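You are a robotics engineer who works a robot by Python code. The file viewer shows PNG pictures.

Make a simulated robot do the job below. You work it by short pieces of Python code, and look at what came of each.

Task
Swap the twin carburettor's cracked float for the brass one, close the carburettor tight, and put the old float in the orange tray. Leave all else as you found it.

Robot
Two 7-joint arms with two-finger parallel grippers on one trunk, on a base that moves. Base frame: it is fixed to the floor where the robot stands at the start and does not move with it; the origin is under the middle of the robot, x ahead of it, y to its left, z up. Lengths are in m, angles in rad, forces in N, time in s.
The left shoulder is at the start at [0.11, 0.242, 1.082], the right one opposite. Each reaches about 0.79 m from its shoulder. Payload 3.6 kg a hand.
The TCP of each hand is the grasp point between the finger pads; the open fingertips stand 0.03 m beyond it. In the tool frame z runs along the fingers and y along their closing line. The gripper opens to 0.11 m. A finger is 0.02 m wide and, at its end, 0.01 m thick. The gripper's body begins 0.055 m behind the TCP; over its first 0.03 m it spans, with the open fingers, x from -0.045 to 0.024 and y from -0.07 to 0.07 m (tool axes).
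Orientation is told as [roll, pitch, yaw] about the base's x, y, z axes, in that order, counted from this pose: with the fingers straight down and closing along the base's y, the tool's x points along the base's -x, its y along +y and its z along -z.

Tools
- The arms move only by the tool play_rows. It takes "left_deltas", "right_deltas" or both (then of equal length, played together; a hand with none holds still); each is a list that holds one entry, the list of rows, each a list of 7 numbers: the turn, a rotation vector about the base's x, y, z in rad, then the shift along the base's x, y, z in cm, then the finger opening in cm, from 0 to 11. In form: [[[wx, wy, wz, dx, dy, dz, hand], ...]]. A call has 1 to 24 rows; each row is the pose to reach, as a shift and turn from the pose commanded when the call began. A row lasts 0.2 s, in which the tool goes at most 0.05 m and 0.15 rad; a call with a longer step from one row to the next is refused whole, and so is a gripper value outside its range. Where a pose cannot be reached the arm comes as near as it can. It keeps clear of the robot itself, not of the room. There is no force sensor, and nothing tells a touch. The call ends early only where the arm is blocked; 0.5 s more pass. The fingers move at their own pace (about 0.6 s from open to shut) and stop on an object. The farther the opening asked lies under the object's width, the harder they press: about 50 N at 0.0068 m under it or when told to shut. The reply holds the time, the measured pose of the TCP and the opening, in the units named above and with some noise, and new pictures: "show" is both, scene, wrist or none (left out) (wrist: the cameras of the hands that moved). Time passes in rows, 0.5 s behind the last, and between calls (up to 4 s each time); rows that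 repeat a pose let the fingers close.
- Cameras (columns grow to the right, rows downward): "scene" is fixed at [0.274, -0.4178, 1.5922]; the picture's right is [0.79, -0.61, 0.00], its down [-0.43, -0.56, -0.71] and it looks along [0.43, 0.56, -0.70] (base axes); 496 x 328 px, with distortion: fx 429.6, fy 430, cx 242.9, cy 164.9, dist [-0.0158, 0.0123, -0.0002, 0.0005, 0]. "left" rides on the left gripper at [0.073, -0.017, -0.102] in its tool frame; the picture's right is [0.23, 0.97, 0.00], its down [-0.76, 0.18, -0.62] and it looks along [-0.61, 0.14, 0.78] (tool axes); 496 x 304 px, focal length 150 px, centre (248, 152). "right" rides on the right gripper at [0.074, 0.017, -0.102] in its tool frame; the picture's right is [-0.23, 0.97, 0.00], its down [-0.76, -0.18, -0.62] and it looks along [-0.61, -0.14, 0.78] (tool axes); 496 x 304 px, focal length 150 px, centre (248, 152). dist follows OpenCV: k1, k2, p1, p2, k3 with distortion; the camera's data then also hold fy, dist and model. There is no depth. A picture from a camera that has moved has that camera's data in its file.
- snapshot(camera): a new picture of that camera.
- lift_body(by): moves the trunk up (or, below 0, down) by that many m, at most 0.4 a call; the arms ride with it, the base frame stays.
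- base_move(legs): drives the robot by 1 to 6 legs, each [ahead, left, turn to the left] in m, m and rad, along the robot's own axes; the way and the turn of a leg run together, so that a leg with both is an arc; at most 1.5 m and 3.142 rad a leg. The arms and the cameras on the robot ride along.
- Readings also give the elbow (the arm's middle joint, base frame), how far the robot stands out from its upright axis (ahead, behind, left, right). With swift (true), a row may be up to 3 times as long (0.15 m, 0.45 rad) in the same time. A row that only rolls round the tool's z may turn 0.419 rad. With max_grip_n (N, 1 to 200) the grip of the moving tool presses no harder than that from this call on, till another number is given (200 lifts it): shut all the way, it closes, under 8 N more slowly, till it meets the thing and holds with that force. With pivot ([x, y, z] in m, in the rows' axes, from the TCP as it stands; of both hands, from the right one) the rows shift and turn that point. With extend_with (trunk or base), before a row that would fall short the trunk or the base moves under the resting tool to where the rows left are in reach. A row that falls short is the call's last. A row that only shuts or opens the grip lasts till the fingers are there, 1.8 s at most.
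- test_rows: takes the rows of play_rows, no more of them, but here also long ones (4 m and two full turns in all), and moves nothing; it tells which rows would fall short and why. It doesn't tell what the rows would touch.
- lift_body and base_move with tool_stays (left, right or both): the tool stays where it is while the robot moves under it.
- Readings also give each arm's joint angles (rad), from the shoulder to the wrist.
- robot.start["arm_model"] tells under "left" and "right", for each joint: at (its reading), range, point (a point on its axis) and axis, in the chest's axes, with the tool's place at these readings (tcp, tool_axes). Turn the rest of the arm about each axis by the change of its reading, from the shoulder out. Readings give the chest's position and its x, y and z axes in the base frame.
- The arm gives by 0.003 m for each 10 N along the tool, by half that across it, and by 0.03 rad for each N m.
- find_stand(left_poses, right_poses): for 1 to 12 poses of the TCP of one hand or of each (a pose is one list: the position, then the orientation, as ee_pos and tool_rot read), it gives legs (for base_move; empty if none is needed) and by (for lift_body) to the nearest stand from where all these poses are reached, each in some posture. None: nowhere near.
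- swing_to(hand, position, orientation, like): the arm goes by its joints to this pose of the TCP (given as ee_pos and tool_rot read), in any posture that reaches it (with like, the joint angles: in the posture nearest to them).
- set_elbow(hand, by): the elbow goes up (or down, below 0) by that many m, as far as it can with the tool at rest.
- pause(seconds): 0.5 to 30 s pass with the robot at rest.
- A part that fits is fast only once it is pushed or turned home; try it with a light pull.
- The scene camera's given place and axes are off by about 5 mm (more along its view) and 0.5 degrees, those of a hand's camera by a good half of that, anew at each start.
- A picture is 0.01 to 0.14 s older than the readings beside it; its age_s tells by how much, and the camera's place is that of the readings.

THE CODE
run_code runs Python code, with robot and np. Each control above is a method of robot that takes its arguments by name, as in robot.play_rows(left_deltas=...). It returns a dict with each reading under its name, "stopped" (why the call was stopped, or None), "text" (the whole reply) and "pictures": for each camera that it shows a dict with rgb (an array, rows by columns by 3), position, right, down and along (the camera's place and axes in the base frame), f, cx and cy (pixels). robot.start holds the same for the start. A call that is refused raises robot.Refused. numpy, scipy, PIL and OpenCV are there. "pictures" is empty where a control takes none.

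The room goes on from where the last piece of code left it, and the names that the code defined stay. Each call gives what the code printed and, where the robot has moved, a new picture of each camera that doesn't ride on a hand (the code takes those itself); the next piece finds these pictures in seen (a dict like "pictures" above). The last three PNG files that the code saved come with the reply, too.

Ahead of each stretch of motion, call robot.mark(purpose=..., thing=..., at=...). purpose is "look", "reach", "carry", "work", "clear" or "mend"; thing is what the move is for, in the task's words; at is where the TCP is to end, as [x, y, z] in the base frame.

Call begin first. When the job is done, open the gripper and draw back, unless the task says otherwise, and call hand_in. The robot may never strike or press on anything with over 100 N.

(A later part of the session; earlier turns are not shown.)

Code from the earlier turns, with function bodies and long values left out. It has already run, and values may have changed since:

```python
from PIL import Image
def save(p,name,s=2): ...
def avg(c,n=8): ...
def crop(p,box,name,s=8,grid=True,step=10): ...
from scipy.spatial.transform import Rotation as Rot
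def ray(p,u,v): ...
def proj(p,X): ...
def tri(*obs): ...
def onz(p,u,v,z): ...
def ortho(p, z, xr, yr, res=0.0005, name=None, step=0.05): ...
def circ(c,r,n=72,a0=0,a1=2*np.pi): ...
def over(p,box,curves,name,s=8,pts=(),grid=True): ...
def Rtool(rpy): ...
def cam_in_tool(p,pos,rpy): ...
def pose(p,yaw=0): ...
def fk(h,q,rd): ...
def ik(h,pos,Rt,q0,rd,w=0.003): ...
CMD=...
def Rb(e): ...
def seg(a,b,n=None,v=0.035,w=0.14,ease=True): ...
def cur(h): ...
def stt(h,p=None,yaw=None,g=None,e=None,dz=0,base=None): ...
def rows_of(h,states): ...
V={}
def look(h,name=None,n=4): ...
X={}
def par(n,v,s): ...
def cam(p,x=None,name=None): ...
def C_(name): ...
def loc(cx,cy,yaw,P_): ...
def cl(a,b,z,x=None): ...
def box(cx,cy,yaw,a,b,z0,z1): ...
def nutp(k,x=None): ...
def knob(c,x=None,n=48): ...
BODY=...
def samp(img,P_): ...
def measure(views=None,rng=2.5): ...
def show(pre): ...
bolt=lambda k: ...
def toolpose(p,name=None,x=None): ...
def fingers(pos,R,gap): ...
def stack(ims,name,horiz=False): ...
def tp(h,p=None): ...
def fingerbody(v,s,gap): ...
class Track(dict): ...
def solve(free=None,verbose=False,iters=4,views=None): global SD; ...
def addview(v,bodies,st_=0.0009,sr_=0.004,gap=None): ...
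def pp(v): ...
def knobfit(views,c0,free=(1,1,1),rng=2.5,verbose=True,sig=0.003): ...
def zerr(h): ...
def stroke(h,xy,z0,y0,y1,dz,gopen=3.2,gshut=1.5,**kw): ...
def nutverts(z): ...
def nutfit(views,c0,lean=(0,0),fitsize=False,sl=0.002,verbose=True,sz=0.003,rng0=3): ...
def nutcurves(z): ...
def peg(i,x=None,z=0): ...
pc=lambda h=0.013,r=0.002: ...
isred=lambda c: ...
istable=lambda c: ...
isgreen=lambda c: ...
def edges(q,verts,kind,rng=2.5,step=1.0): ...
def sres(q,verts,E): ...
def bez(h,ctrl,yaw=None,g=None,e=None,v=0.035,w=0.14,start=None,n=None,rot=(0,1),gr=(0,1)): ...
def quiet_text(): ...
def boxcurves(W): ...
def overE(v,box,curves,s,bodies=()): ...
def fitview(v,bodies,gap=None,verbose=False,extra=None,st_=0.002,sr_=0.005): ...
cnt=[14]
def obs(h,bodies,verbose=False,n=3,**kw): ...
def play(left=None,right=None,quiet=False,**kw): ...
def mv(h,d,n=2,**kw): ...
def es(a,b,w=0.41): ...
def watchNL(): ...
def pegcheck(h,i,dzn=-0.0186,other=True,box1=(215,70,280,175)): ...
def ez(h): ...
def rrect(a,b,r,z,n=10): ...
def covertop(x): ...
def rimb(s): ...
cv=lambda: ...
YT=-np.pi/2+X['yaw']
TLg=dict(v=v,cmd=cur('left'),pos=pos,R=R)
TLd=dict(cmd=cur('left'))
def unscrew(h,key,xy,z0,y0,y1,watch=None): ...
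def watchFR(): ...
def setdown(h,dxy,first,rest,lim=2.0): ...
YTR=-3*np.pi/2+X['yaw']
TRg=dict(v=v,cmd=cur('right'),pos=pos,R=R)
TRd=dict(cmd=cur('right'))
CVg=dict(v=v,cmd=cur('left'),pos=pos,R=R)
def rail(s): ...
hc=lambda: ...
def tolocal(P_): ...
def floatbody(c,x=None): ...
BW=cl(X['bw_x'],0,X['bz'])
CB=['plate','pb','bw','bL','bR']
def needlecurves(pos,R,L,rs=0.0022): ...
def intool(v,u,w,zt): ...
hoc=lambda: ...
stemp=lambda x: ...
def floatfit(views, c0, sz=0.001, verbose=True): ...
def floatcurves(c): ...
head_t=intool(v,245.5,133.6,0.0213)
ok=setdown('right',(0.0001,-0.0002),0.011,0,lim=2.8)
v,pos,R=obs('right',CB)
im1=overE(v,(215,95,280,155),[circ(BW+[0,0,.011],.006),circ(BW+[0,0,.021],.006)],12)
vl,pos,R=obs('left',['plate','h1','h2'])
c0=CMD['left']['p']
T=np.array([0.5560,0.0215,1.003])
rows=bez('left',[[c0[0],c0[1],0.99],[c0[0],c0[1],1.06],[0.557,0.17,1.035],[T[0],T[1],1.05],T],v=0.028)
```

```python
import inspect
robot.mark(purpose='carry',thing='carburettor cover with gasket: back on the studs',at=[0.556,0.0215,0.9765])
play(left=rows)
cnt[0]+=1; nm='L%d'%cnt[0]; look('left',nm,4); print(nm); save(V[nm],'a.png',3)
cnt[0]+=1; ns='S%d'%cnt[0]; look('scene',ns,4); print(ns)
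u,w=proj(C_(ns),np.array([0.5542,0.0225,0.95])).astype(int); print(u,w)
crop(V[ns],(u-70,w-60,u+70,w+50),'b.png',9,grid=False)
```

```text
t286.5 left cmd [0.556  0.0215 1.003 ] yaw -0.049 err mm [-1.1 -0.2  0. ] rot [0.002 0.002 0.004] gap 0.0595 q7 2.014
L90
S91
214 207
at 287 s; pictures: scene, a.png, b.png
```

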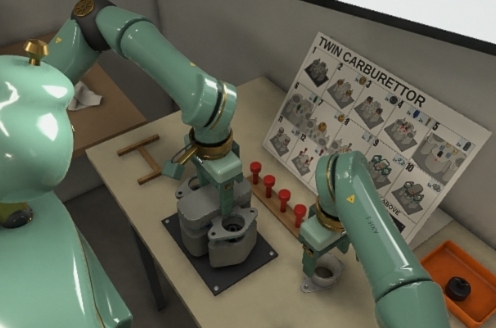

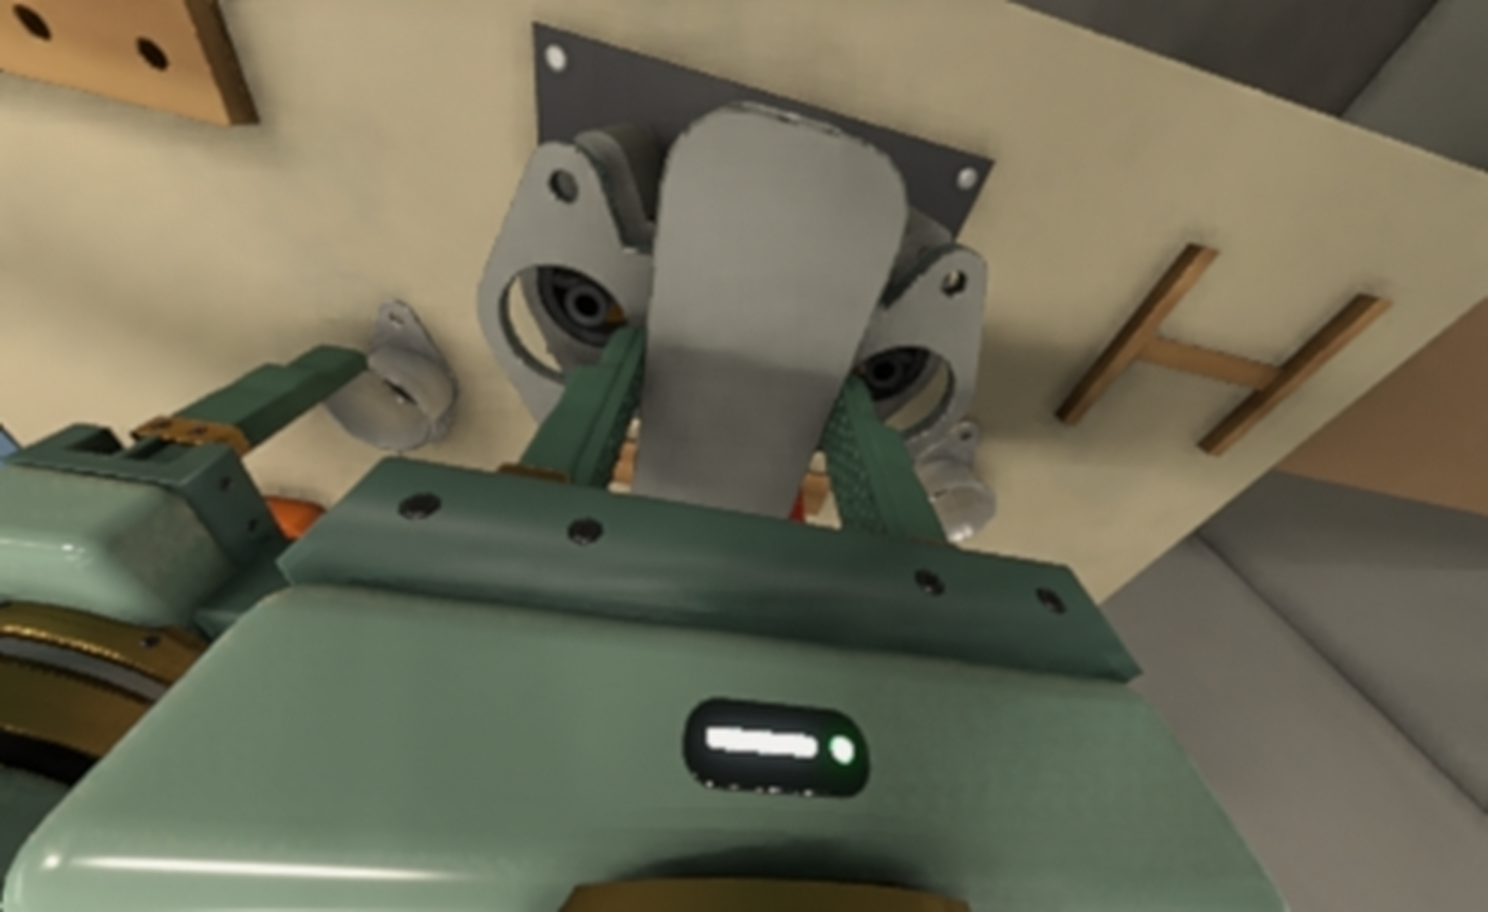

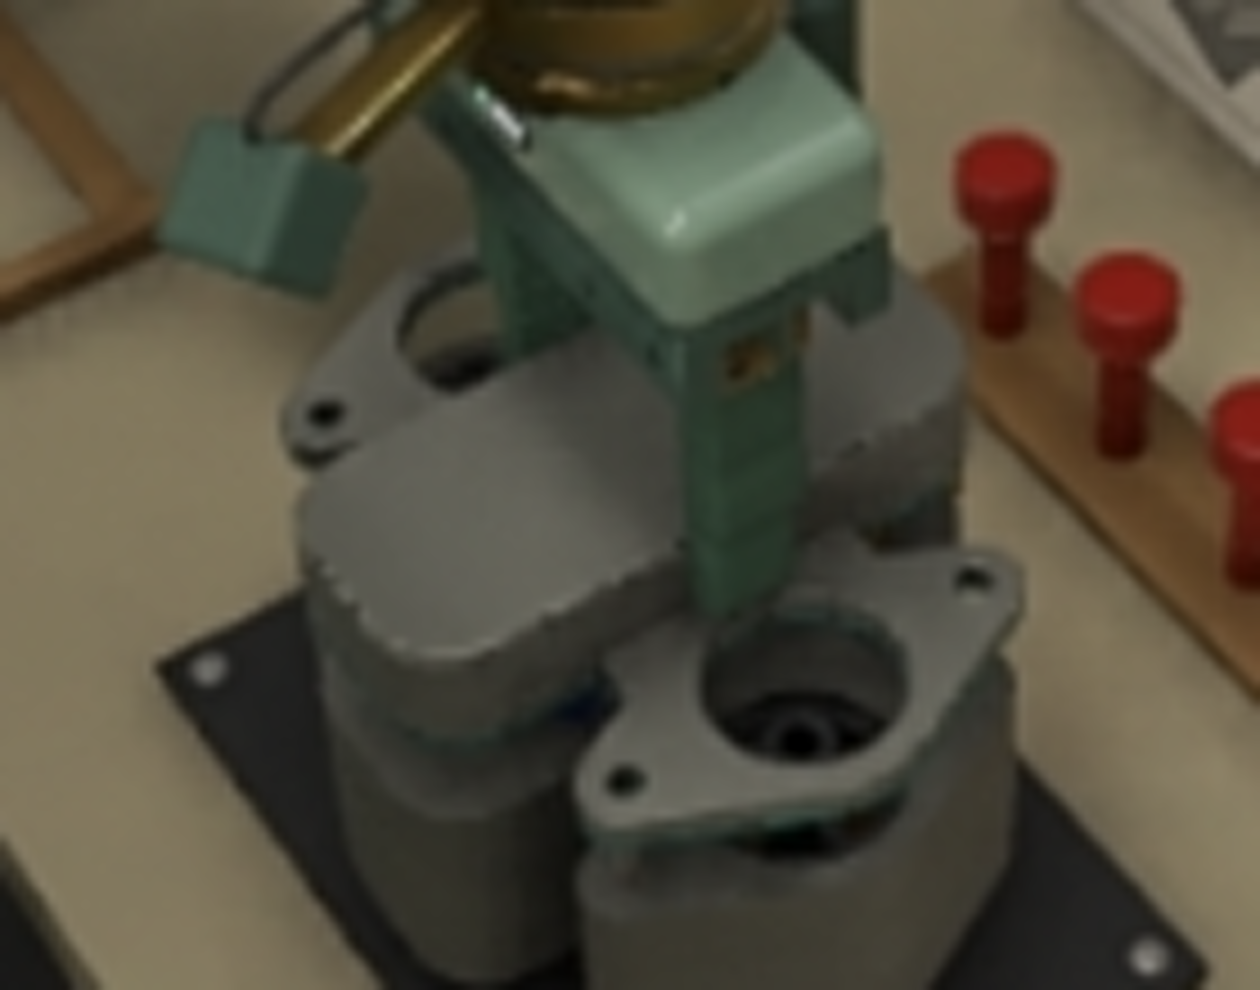

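```python
r=fitview('L90',['plate'],verbose=True); pos,R=r
print('true',pos.round(4), Rot.from_matrix(R@CVg['R'].T).as_rotvec().round(4))
# in-hand change: compare pixel positions of holes in L64 (at grasp) and now
def dark_c(v,u,w,r=6):
    im=V[v]['rgb'].astype(float).mean(2); x0,y0=int(round(u)),int(round(w))
    P=im[y0-r-2:y0+r+3,x0-r-2:x0+r+3]; return P
stack([crop(V[v],b,None,14,step=5) for v in('L64','L90') for b in [(170,45,205,80)]],'a.png',True)
stack([crop(V[v],b,None,14,step=5) for v in('L64','L90') for b in [(300,75,335,110)]],'b.png',True)
# predicted cover pose if it is rigid in the hand
def carried(Pw): return pos+R@(CVg['R'].T@(np.array(Pw)-CVg['pos']))
for k in ['NL','FL','NR','FR']:
    s=np.r_[nutp(k)[:2],0.9425]; c=carried(s); print(k,'hole-stud',((c-s)*1000).round(1), 'px pred',proj(C_('L90'),c).round(1))
overE('L90',(150,0,350,160),boxcurves(BODY['plate'][0](X)),5,['plate']).save('c.png')
```

```text
L90 plate 233 0.01/0.07 | 
L90 true tcp [0.5542 0.0215 1.0018] vs cmd mm [-1.8  0.  -1.2] vs given mm [-0.8  0.3 -0.4] rot [ 0.002  -0.001  -0.0009]
true [0.5542 0.0215 1.0018] [0.0059 0.0047 0.0001]
NL hole-stud [ 1.  -1.3 25.6] px pred [317.7  95.7]
FL hole-stud [ 1.  -1.3 25.1] px pred [283.4 161.7]
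NR hole-stud [ 1.1 -1.3 24.9] px pred [187.2  62.4]
FR hole-stud [ 1.1 -1.3 24.5] px pred [188.6 144.6]
at 287 s; pictures: a.png, b.png, c.png
```

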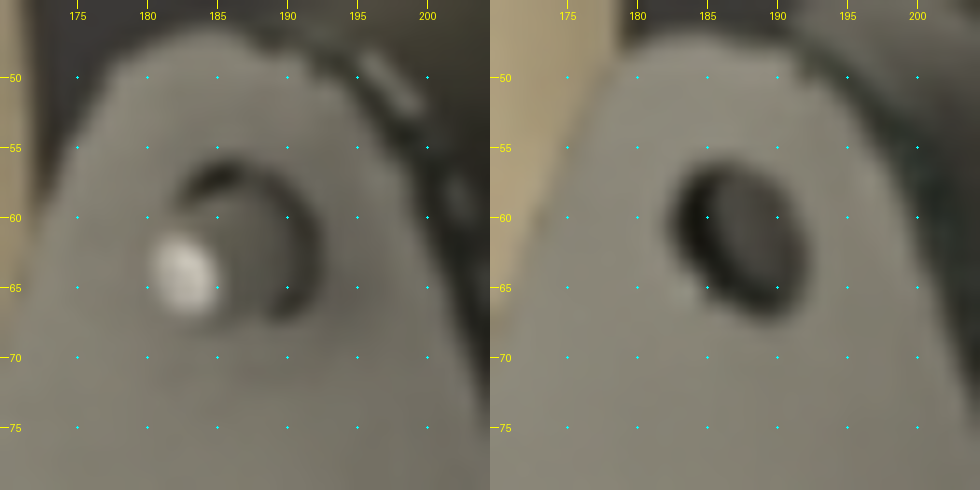

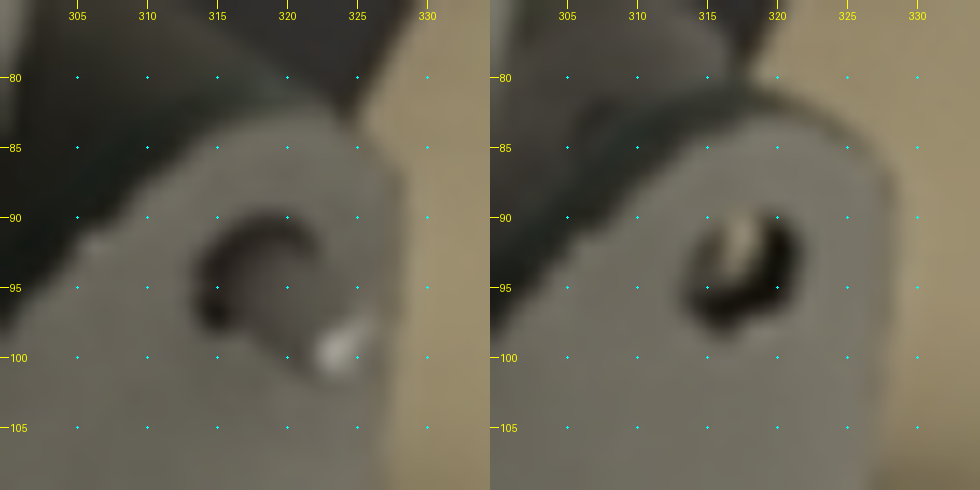

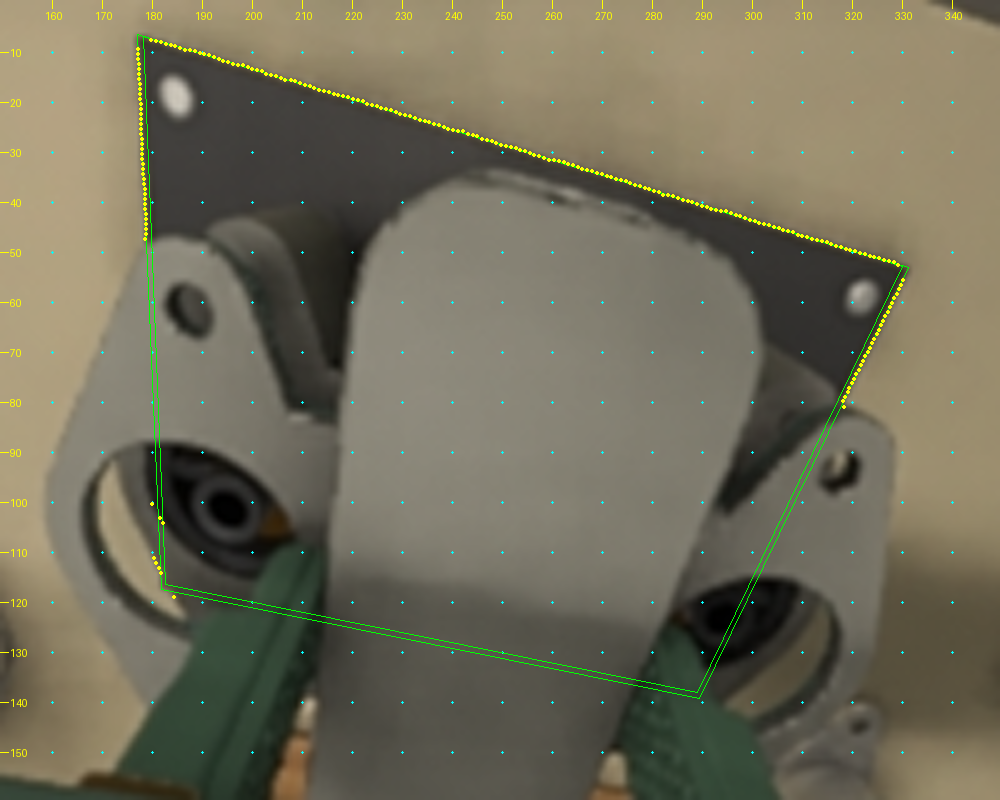

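```python
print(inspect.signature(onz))
for k,px in (('NR',(187.2,61.6)),('NL',(317.2,93.6))):
    s=np.r_[nutp(k)[:2],0.9425]; c=carried(s)
    a=onz(C_('L64'),px[0],px[1],0.9425); b=onz(C_('L90'),px[0],px[1],c[2])
    print(k,'L64 hole-stud',((a-s)*1000).round(1),'L90',((b-s)*1000).round(1))
cur_=[]
for k in ['NL','FL','NR','FR']:
    s=np.r_[nutp(k)[:2],0.9425]; c=carried(s); cur_.append(circ(c,0.004)); cur_.append(np.array([np.r_[s[:2],0.934],np.r_[s[:2],0.955]]))
cur_.append(np.array([carried(p) for p in cv()[0]]))
over(C_('S91'),(170,180,262,250),cur_,'a.png',14,grid=False)
```

```text
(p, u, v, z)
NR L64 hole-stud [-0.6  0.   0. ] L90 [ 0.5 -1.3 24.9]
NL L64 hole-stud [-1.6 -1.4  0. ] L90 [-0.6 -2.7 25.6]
at 287 s; pictures: a.png
```

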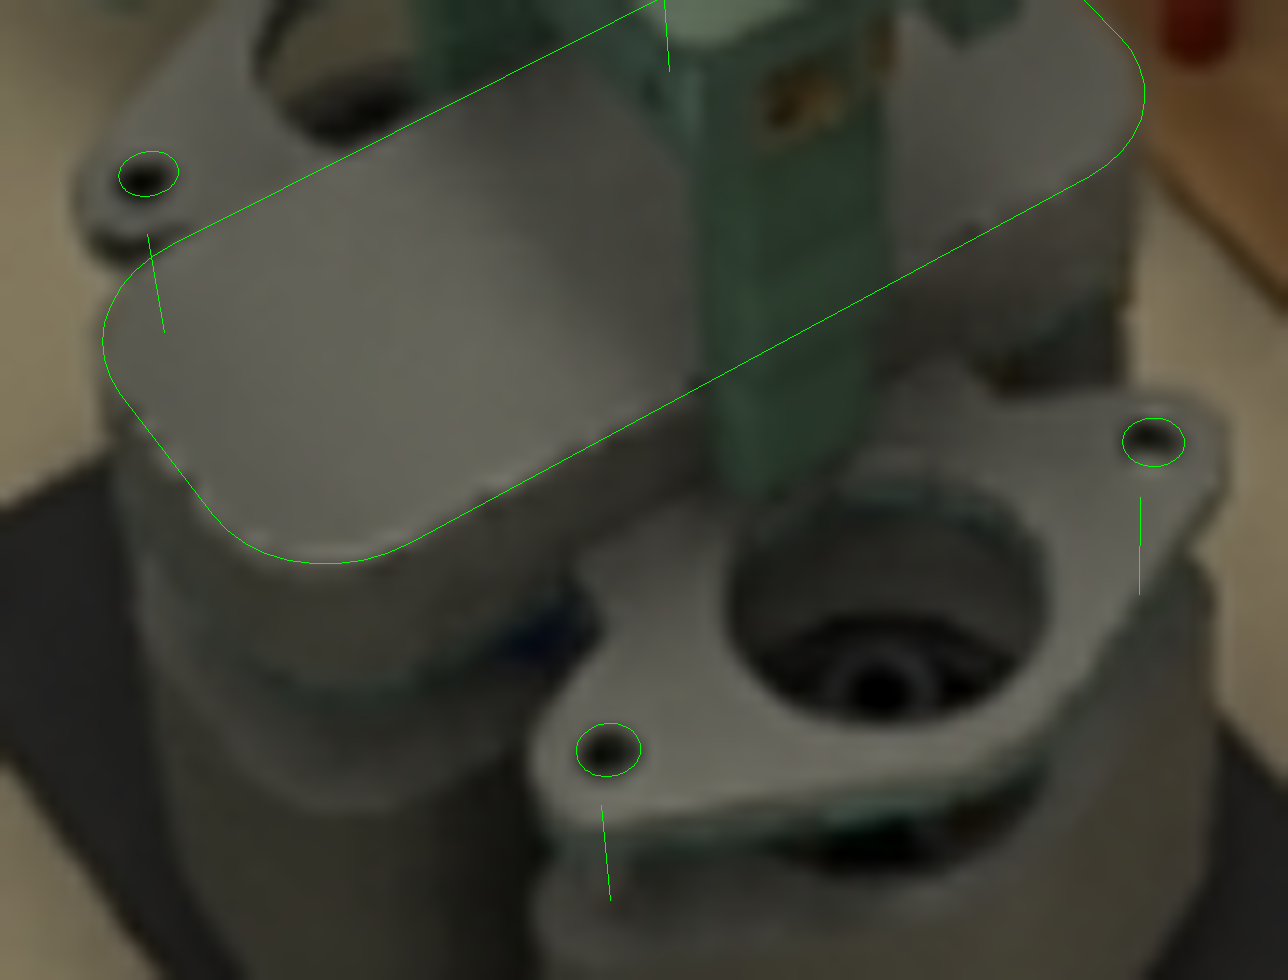

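```python
ok=setdown('left',(-0.0006,0.0013),0.015,0.0110)
v,pos,R=obs('left',['plate','cv'] if ok else ['plate'],True)
cnt[0]+=1; ns='S%d'%cnt[0]; look('scene',ns,4); print(ns)
over(C_(ns),(170,180,262,255),cv()[:1],'a.png',13,grid=False)
stack([crop(V[w],(150,20,350,150),None,5,grid=False) for w in('L64',v)],'b.png')
```

```text
t287.6 left cmd [0.5554 0.0228 0.988 ] yaw -0.049 err mm [ 0.3 -0.9  0.4] rot [ 0.     0.002 -0.001] gap 0.0595 q7 2.014
ez -0.4 0.6
t288.3 left cmd [0.5554 0.0228 0.977 ] yaw -0.049 err mm [ 0.3 -0.2  0.6] rot [0.002 0.003 0.002] gap 0.0595 q7 2.018
ez 0.5
L92 plate 259 -0.00/0.08 | L92 cv 260 0.05/0.32 | 
L92 true tcp [0.5532 0.0229 0.9772] vs cmd mm [-2.2  0.1  0.2] vs given mm [-0.8  0.5 -0.1] rot [ 0.0025 -0.0056 -0.0031]
S93
at 288 s; pictures: scene, a.png, b.png
```

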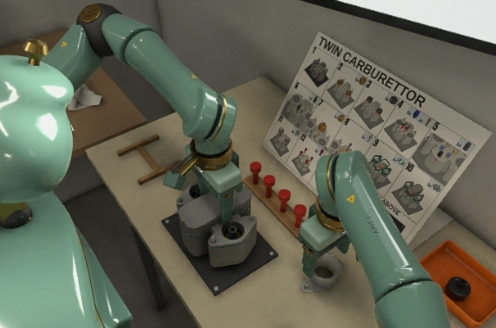

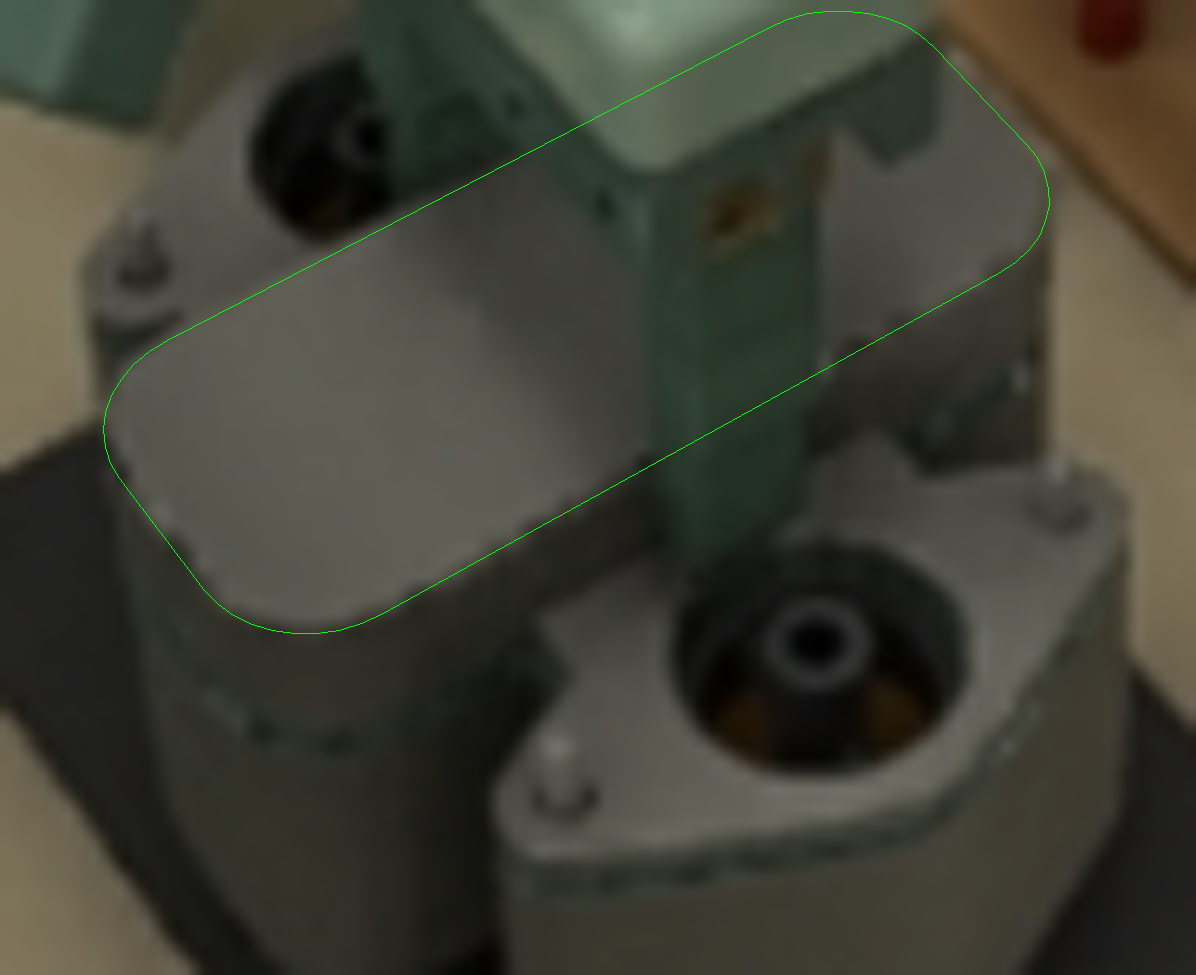

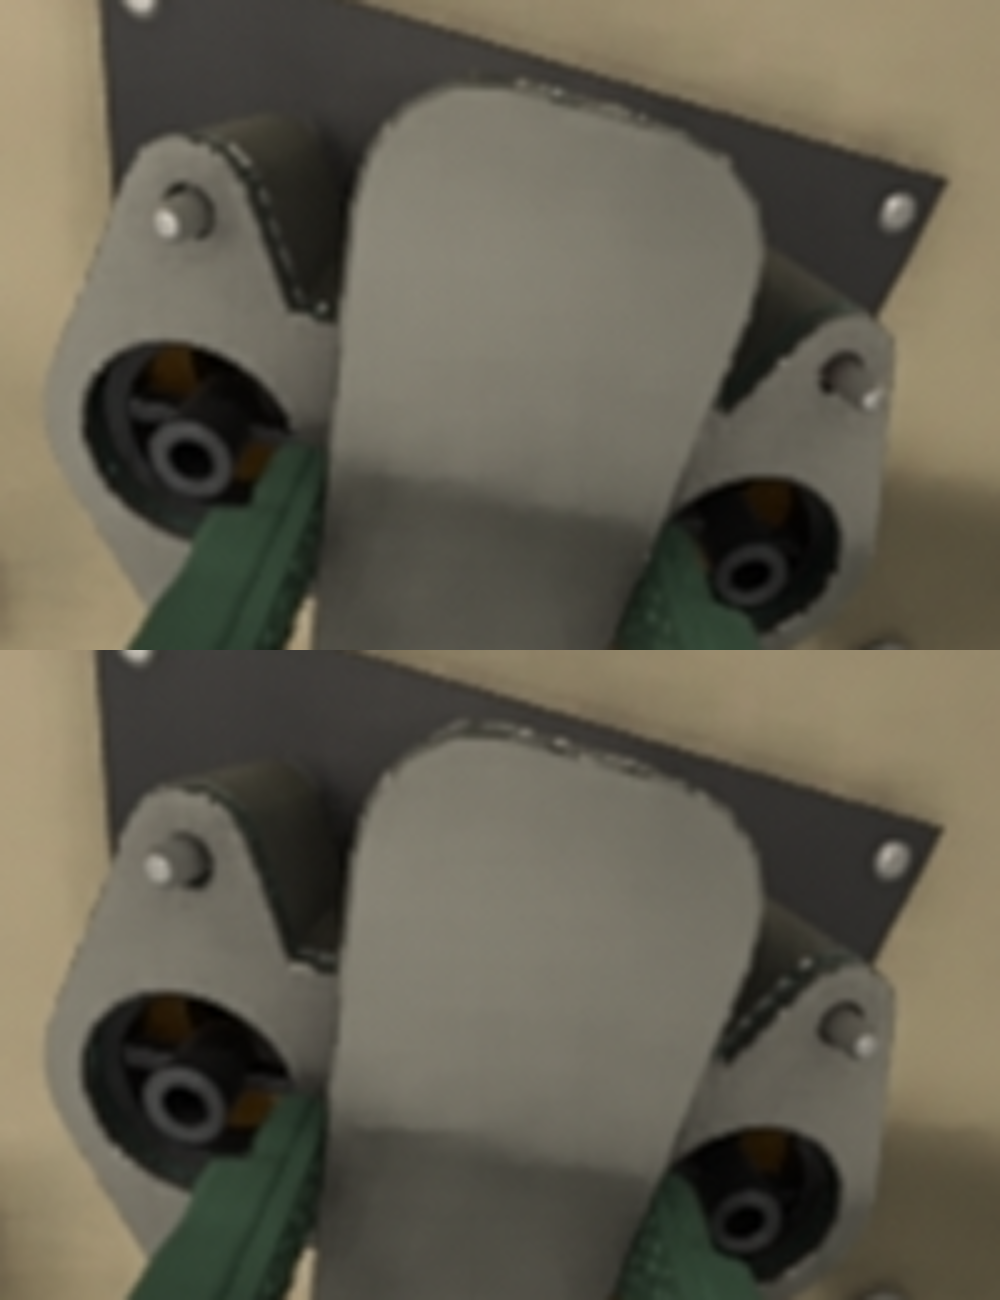

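```python
print([k for k in V])
s0=robot.start['pictures']['scene']
im=Image.fromarray(V['S93']['rgb']).crop((255,25,485,255)).resize((1380,1380),Image.BICUBIC); im.save('a.png')
```

```text
['L0', 'R0', 'S0', 'L1', 'R1', 'S1', 'L2', 'L3', 'R3', 'S3', 'L4', 'L5', 'R5', 'L6', 'L7', 'R7', 'S7', 'L8', 'R8', 'R9', 'R10_0', 'R10_1', 'R10_2', 'L11', 'L12', 'R12', 'S12', 'L13', 'R13', 'S13', 'L14', 'L15', 'R16', 'L17', 'R18', 'L19', 'R20', 'R21', 'R22', 'R23', 'R24', 'R25', 'L26', 'R27', 'L28', 'L29', 'L30', 'L31', 'L32', 'L33', 'L34', 'L35', 'R36', 'L37', 'R38', 'L39', 'R40', 'R41', 'R42', 'R43', 'L44', 'S44', 'R45', 'L46', 'R47', 'L48', 'L49', 'L50', 'L51', 'L52', 'R53', 'L54', 'R55', 'L56', 'S55', 'R57', 'L58', 'R59', 'R60', 'R61', 'L62', 'R63', 'L64', 'L65', 'R66', 'S66', 'L67', 'R68', 'S68', 'R69', 'R70', 'R71', 'S71', 'R72', 'R73', 'R74', 'R75', 'S76', 'R76', 'R77', 'S77', 'R78', 'S78', 'R79', 'S80', 'R80', 'S81', 'R81', 'S82', 'R82', 'R83', 'S83', 'R84', 'R85', 'S85', 'R86', 'S86', 'R87', 'R88', 'S89', 'L89', 'L90', 'S91', 'L92', 'S93']
at 288 s; pictures: a.png
```

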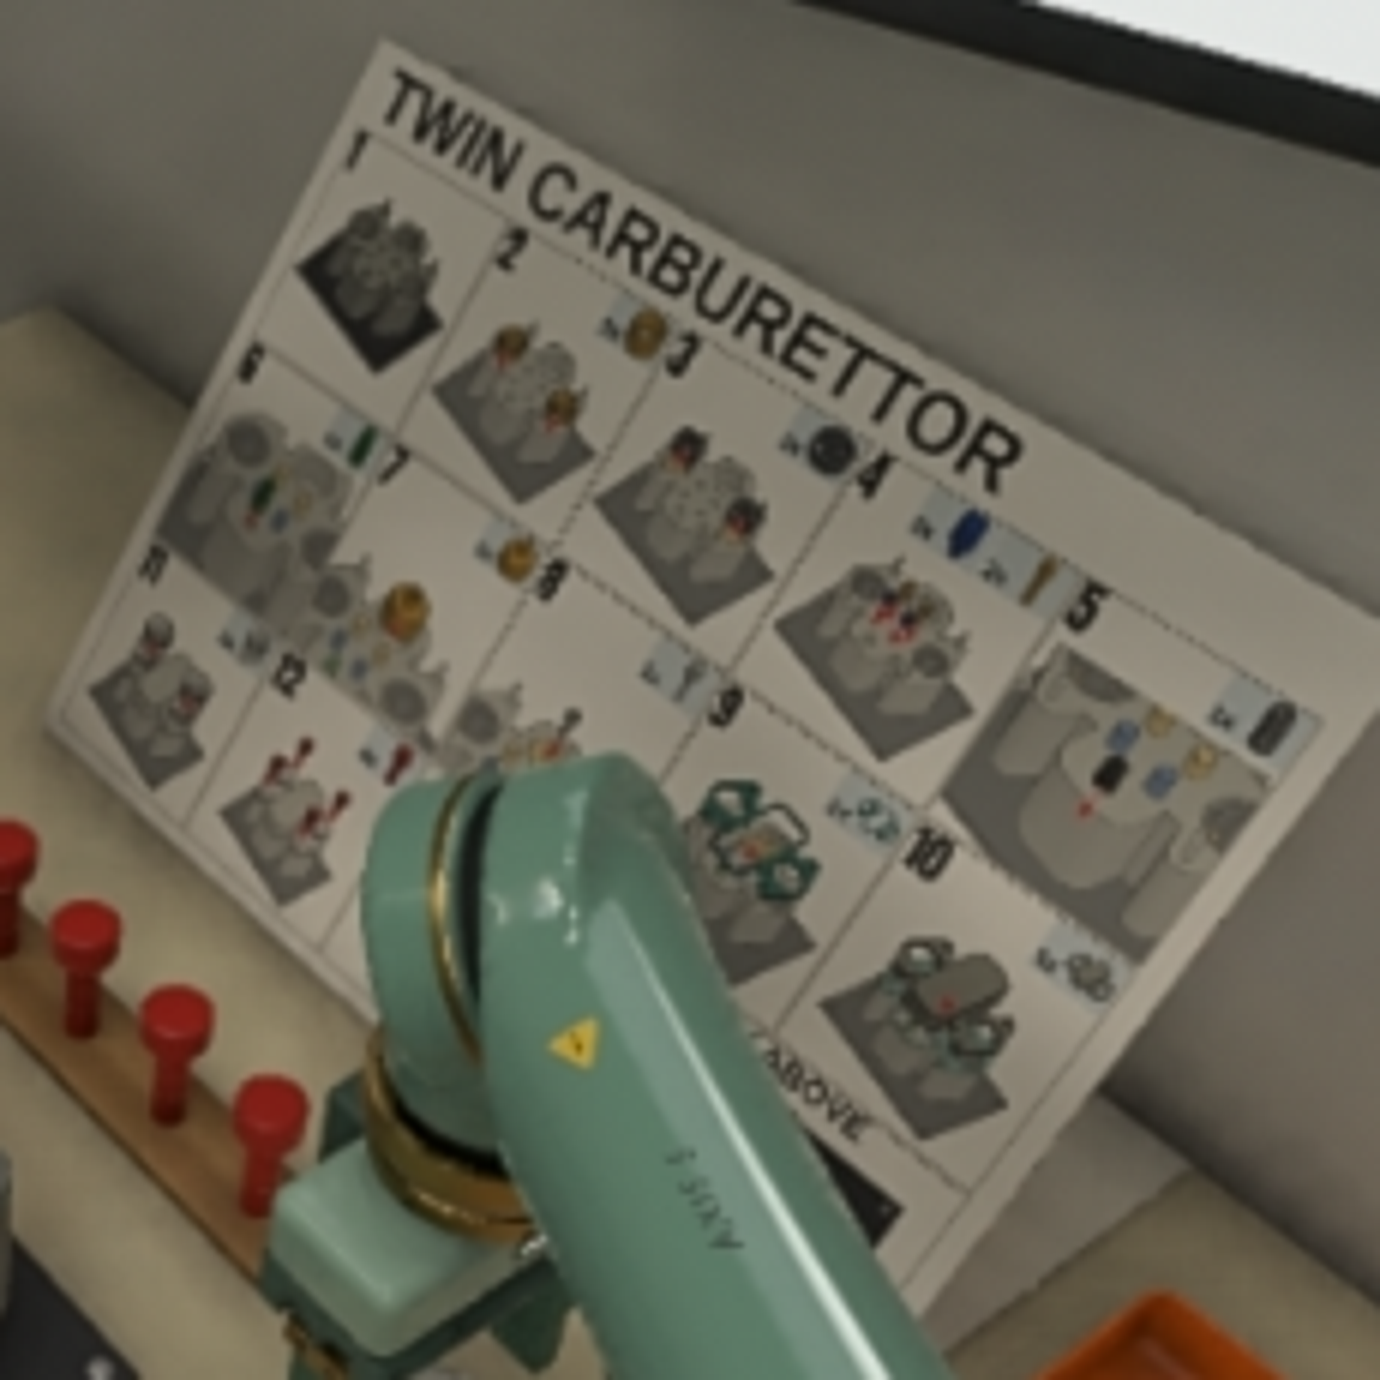

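```python
print(TLd); print(TRd); print(TLg); print(TRg)
robot.mark(purpose='work',thing='carburettor cover: press home',at=[0.5554,0.0228,0.9745])
mv('left',[0,0,-0.0025]); print('ez',round(ez('left'),1))
v,pos,R=obs('left',['plate'],True)
robot.mark(purpose='clear',thing='carburettor cover',at=[0.5554,0.0228,1.01])
play(left=[stt('left',g=7.4,dz=0.0015)])
robot.mark(purpose='reach',thing='left trumpet',at=[0.68,0.19,0.9088])
rows=bez('left',[[0.5554,0.0228,1.07],[0.57,0.06,1.06],[0.68,0.19,1.06],[0.68,0.19,1.0],[0.68,0.19,0.9338]],yaw=YT,g=7.4,v=0.04,w=0.2,rot=(0.15,0.9))
for r in rows: print(r[0].round(3),round(r[1][2],2))
```

```text
{'cmd': (array([0.68  , 0.19  , 0.9088]), array([ 0.        ,  0.        , -1.61934176]), np.float64(4.5))}
{'cmd': (array([ 0.66  , -0.17  ,  0.9087]), array([ 0.        ,  0.        , -4.76093441]), np.float64(4.5))}
{'v': 'L34', 'cmd': (array([0.55782022, 0.07852042, 1.0008    ]), array([ 0.        ,  0.        , -1.61934176]), 4.5), 'pos': array([0.55701458, 0.08026743, 1.00172467]), 'R': array([[ 0.04741307,  0.99887003, -0.0032645 ],
       [ 0.99887263, -0.04740504,  0.00249548],
       [ 0.00233791, -0.00337914, -0.99999156]])}
{'v': 'R60', 'cmd': (array([ 0.55162514, -0.0340436 ,  1.0018    ]), array([ 0.        ,  0.        , -4.76093441]), 4.5), 'pos': array([ 0.55025143, -0.03409781,  1.001439  ]), 'R': array([[-0.04816924, -0.99883784, -0.00164182],
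       [-0.99881743,  0.04817897, -0.00652134],
       [ 0.00659287,  0.00132575, -0.99997739]])}
t288.9 left cmd [0.5554 0.0228 0.9745] yaw -0.049 err mm [-0.8  0.1  3.6] rot [0.002 0.001 0.003] gap 0.0595 q7 2.021
ez 3.2
L94 plate 255 0.00/0.07 | 
L94 true tcp [0.5536 0.0226 0.9766] vs cmd mm [-1.8 -0.2  2.1] vs given mm [-0.1  0.3 -0.8] rot [ 0.0027  0.0004 -0.0006]
t289.7 left cmd [0.5554 0.0228 0.976 ] yaw -0.049 err mm [-0.9  0.1  0. ] rot [0.002 0.003 0.003] gap 0.0737 q7 2.021
[0.556 0.023 0.993] -0.05
[0.557 0.026 1.01 ] -0.05
[0.561 0.034 1.028] -0.09
[0.572 0.049 1.043] -0.24
[0.586 0.07  1.049] -0.4
[0.603 0.093 1.05 ] -0.59
[0.621 0.117 1.046] -0.78
[0.639 0.14  1.038] -0.97
[0.655 0.16  1.025] -1.16
[0.668 0.175 1.008] -1.33
[0.675 0.184 0.988] -1.48
[0.679 0.189 0.968] -1.61
[0.68 0.19 0.95] -1.62
[0.68  0.19  0.934] -1.62
at 290 s; pictures: scene
```

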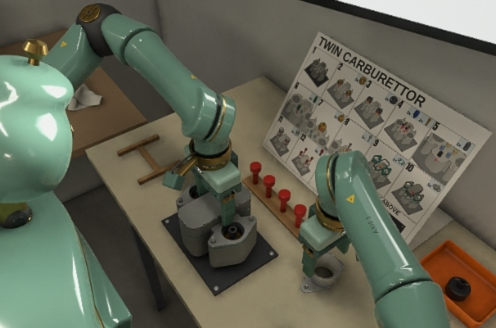

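```python
play(left=rows,swift=True)
vl,pl,Rl=obs('left',['plate','pb'],True)
vr,pr,Rr=obs('right',['plate','pb'],True)
def tcurves(c,yaw=-0.0485):
    c=np.array(c); d=np.array([np.cos(yaw),np.sin(yaw),0])
    return [circ(c+[0,0,0.039],0.029)]+[circ(c+s*0.0418*d+[0,0,0.003],0.004) for s in(1,-1)]
def rimfit(v,c0,rng=4,verbose=True):
    c=np.array(c0,float)
    return c
ims=[over(C_(vl),(190,60,310,180),tcurves([pl[0],pl[1],0.85]),None,7),over(C_(vr),(190,60,310,180),tcurves([pr[0],pr[1],0.85]),None,7)]
stack(ims,'a.png',True)
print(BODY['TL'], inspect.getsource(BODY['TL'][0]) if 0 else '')
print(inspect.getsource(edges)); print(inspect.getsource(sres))
```

```text
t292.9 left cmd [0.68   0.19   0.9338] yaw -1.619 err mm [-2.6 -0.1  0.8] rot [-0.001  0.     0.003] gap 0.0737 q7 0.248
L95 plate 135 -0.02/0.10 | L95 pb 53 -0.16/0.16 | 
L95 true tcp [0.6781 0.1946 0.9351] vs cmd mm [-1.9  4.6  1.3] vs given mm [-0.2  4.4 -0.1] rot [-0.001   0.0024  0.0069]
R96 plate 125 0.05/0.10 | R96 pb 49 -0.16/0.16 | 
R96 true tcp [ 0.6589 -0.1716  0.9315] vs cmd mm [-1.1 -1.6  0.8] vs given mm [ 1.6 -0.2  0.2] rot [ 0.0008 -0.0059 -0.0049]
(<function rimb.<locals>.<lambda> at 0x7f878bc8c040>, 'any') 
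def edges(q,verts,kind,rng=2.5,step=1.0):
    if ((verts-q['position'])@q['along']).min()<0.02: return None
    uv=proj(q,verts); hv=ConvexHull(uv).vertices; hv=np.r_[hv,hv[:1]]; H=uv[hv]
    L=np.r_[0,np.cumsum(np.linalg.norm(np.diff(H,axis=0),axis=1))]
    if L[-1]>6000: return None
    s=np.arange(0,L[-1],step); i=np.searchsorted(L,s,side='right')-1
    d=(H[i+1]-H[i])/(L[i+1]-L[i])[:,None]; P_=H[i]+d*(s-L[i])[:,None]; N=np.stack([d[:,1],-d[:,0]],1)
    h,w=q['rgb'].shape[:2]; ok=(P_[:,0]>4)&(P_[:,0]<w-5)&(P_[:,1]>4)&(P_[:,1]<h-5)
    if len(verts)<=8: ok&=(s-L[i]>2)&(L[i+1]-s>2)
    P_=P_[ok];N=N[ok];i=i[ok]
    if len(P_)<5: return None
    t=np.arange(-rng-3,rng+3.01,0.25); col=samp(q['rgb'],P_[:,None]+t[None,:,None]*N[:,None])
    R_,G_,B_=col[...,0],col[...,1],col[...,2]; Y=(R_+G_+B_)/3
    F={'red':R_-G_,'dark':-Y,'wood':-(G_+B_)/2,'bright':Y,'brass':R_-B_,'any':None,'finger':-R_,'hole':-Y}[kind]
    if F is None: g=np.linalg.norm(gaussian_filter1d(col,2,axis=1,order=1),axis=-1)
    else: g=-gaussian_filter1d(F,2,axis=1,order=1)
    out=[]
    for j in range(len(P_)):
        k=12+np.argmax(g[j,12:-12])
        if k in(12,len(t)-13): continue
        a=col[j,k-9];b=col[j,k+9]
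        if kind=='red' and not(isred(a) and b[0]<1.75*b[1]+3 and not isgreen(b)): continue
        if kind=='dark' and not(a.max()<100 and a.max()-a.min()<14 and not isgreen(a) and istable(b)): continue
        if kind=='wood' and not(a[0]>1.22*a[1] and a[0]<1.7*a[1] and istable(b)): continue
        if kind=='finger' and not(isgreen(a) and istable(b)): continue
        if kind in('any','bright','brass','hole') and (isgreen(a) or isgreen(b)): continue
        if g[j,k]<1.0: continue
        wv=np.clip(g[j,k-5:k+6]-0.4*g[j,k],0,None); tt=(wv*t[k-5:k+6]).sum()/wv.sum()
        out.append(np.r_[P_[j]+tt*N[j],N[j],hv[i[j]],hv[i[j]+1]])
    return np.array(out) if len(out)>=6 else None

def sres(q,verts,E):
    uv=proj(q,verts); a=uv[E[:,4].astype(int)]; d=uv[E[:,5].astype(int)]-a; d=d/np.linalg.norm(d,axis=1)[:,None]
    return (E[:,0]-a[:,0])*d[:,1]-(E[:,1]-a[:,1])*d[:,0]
at 293 s; pictures: scene, a.png
```

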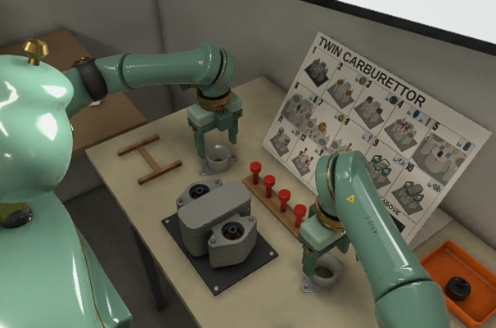

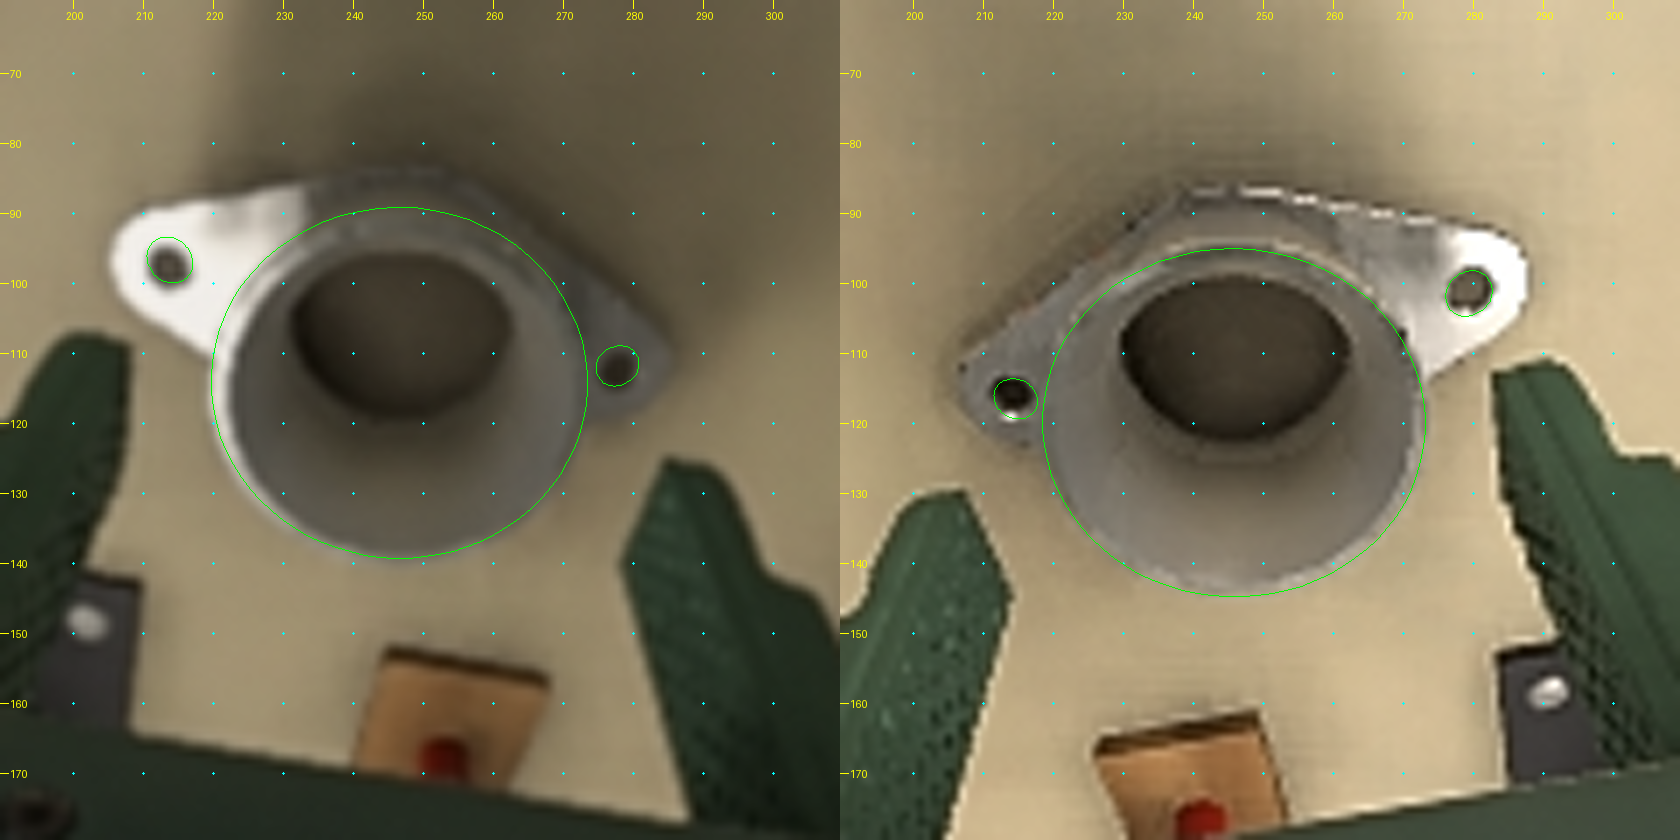

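```python
play(left=seg(cur('left'),stt('left',[0.68,0.19,0.9088],g=6.9),n=3))
play(left=[stt('left',g=4.5)],max_grip_n=25)
look('left','L97',3); fitview('L97',['plate','pb'])
robot.mark(purpose='carry',thing='left trumpet: back on its studs',at=[0.5578,0.0785,1.0008])
rows=bez('left',[[0.68,0.19,1.0],[0.66,0.175,1.075],[0.565,0.088,1.06],[0.5578,0.0785,1.05],[0.5578,0.0785,1.0198]],v=0.035)
for r in rows: print(r[0].round(3))
stack([crop(V[w],(190,70,310,190),None,7) for w in('L34','L97')],'a.png',True)
```

```text
t293.9 left cmd [0.68   0.19   0.9088] yaw -1.619 err mm [-0.9 -1.2  0. ] rot [-0.001  0.002  0.003] gap 0.0686 q7 0.209
t294.7 left cmd [0.68   0.19   0.9088] yaw -1.619 err mm [-0.8 -1.  -0.5] rot [-0.001  0.003  0.001] gap 0.0581 q7 0.209
L97 true tcp [0.6794 0.1935 0.908 ] vs cmd mm [-0.6  3.5 -0.8] vs given mm [ 0.8  3.7 -1.4] rot [-0.0013  0.0091  0.0056]
[0.68  0.19  0.927]
[0.678 0.189 0.947]
[0.674 0.185 0.97 ]
[0.666 0.179 0.996]
[0.652 0.166 1.021]
[0.632 0.148 1.039]
[0.61  0.128 1.049]
[0.59  0.109 1.052]
[0.573 0.093 1.048]
[0.561 0.082 1.037]
[0.558 0.078 1.02 ]
at 295 s; pictures: scene, a.png
```

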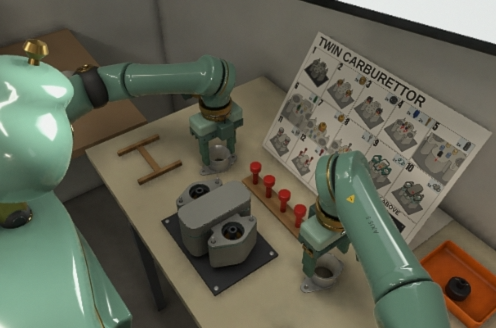

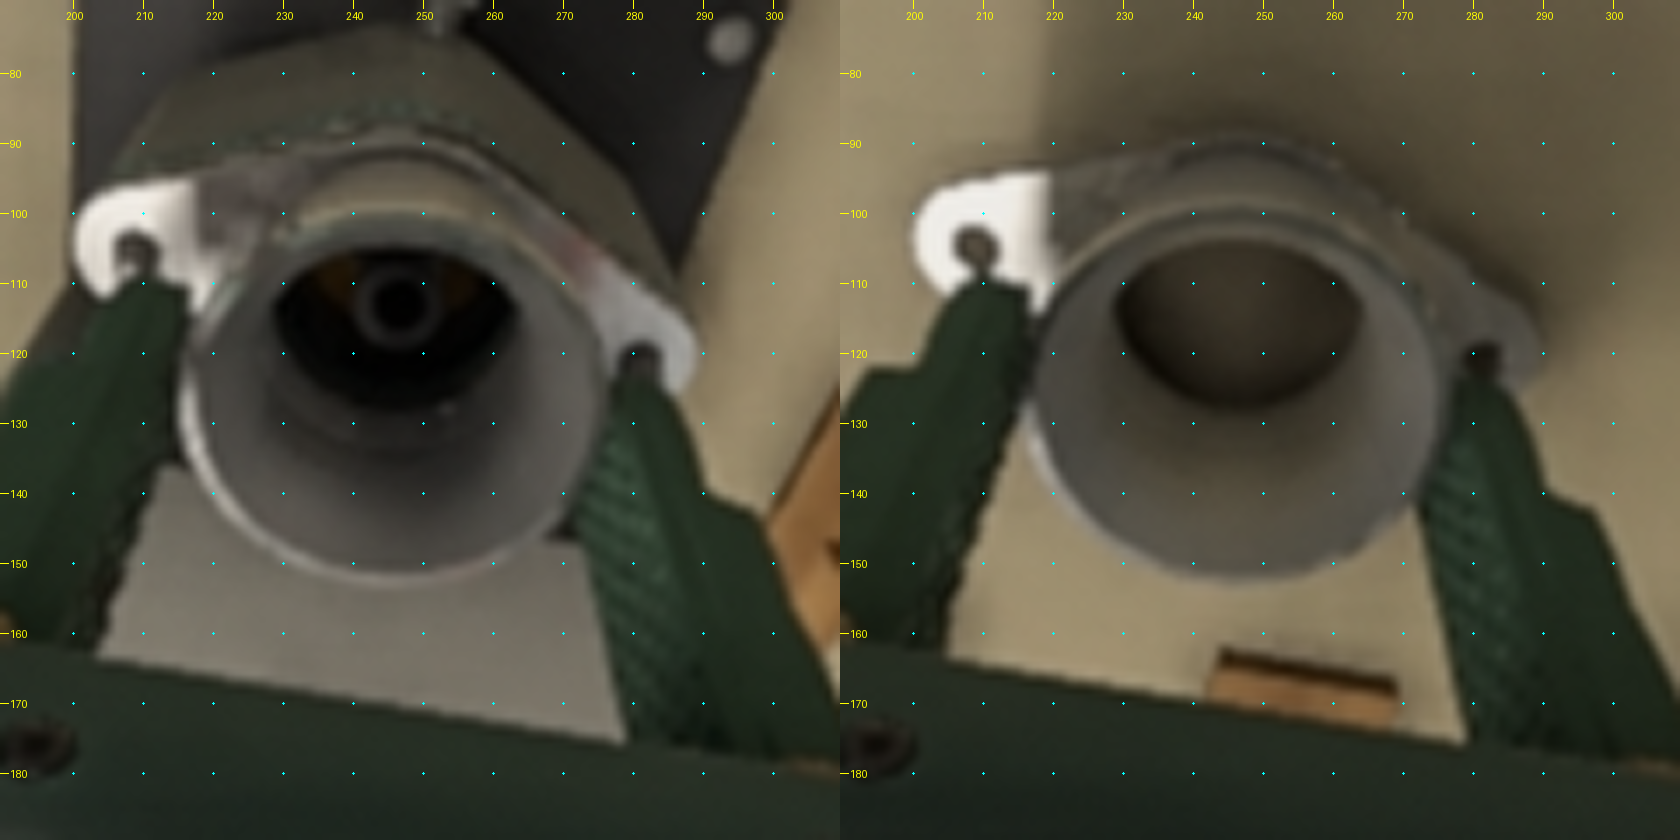

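```python
play(left=rows)
v,pos,R=obs('left',['plate','pb','cv'],True)
def tcheck(v,G,keys,px,side):
    pos,R=toolpose(V[v],v)
    car=lambda Pw:pos+R@(G['R'].T@(np.array(Pw)-G['pos']))
    cs=[]
    for k,p in zip(keys,px):
        s=np.r_[nutp(k)[:2],0.9455]; c=car(s)
        a=onz(C_(G['v']),p[0],p[1],0.9455); b=onz(C_(v),p[0],p[1],c[2])
        print(k,'rigid hole-stud',((c-s)*1000).round(1),'| px at grasp',((a-s)*1000).round(1),'now',((b-s)*1000).round(1))
        cs+= [circ(c,0.0035),np.array([np.r_[s[:2],0.9425],np.r_[s[:2],0.955]])]
    cs.append(circ(car(cl(0,side*0.0576,0.9815)),0.029))
    cnt[0]+=1; ns='S%d'%cnt[0]; look('scene',ns,4)
    u,w=proj(C_(ns),cl(0,side*0.0576,0.96)).astype(int)
    over(C_(ns),(u-40,w-35,u+40,w+30),cs,'b.png',14,grid=False)
    over(C_(v),(190,70,310,170),cs,'a.png',10)
tcheck(v,TLg,['NL','FL'],[(208.8,105.0),(281,121)],1)
```

```text
t297.3 left cmd [0.5578 0.0785 1.0198] yaw -1.619 err mm [-0.3  0.2  0.9] rot [-0.001  0.003  0.003] gap 0.0581 q7 0.702
L97 plate 174 -0.07/0.12 | L97 pb 124 -0.16/0.17 | L97 cv 62 -0.02/0.28 | 
L97 true tcp [0.559  0.0817 1.0206] vs cmd mm [1.2 3.2 0.8] vs given mm [ 0.9  2.  -1. ] rot [-0.0038  0.0064  0.0055]
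NL rigid hole-stud [ 1.8  0.9 19. ] | px at grasp [-0.8 -0.1  0. ] now [ 1.   0.7 19. ]
FL rigid hole-stud [ 1.8  1.2 18.7] | px at grasp [-0.2  0.   0. ] now [ 1.6  1.2 18.7]
at 297 s; pictures: scene, b.png, a.png
```

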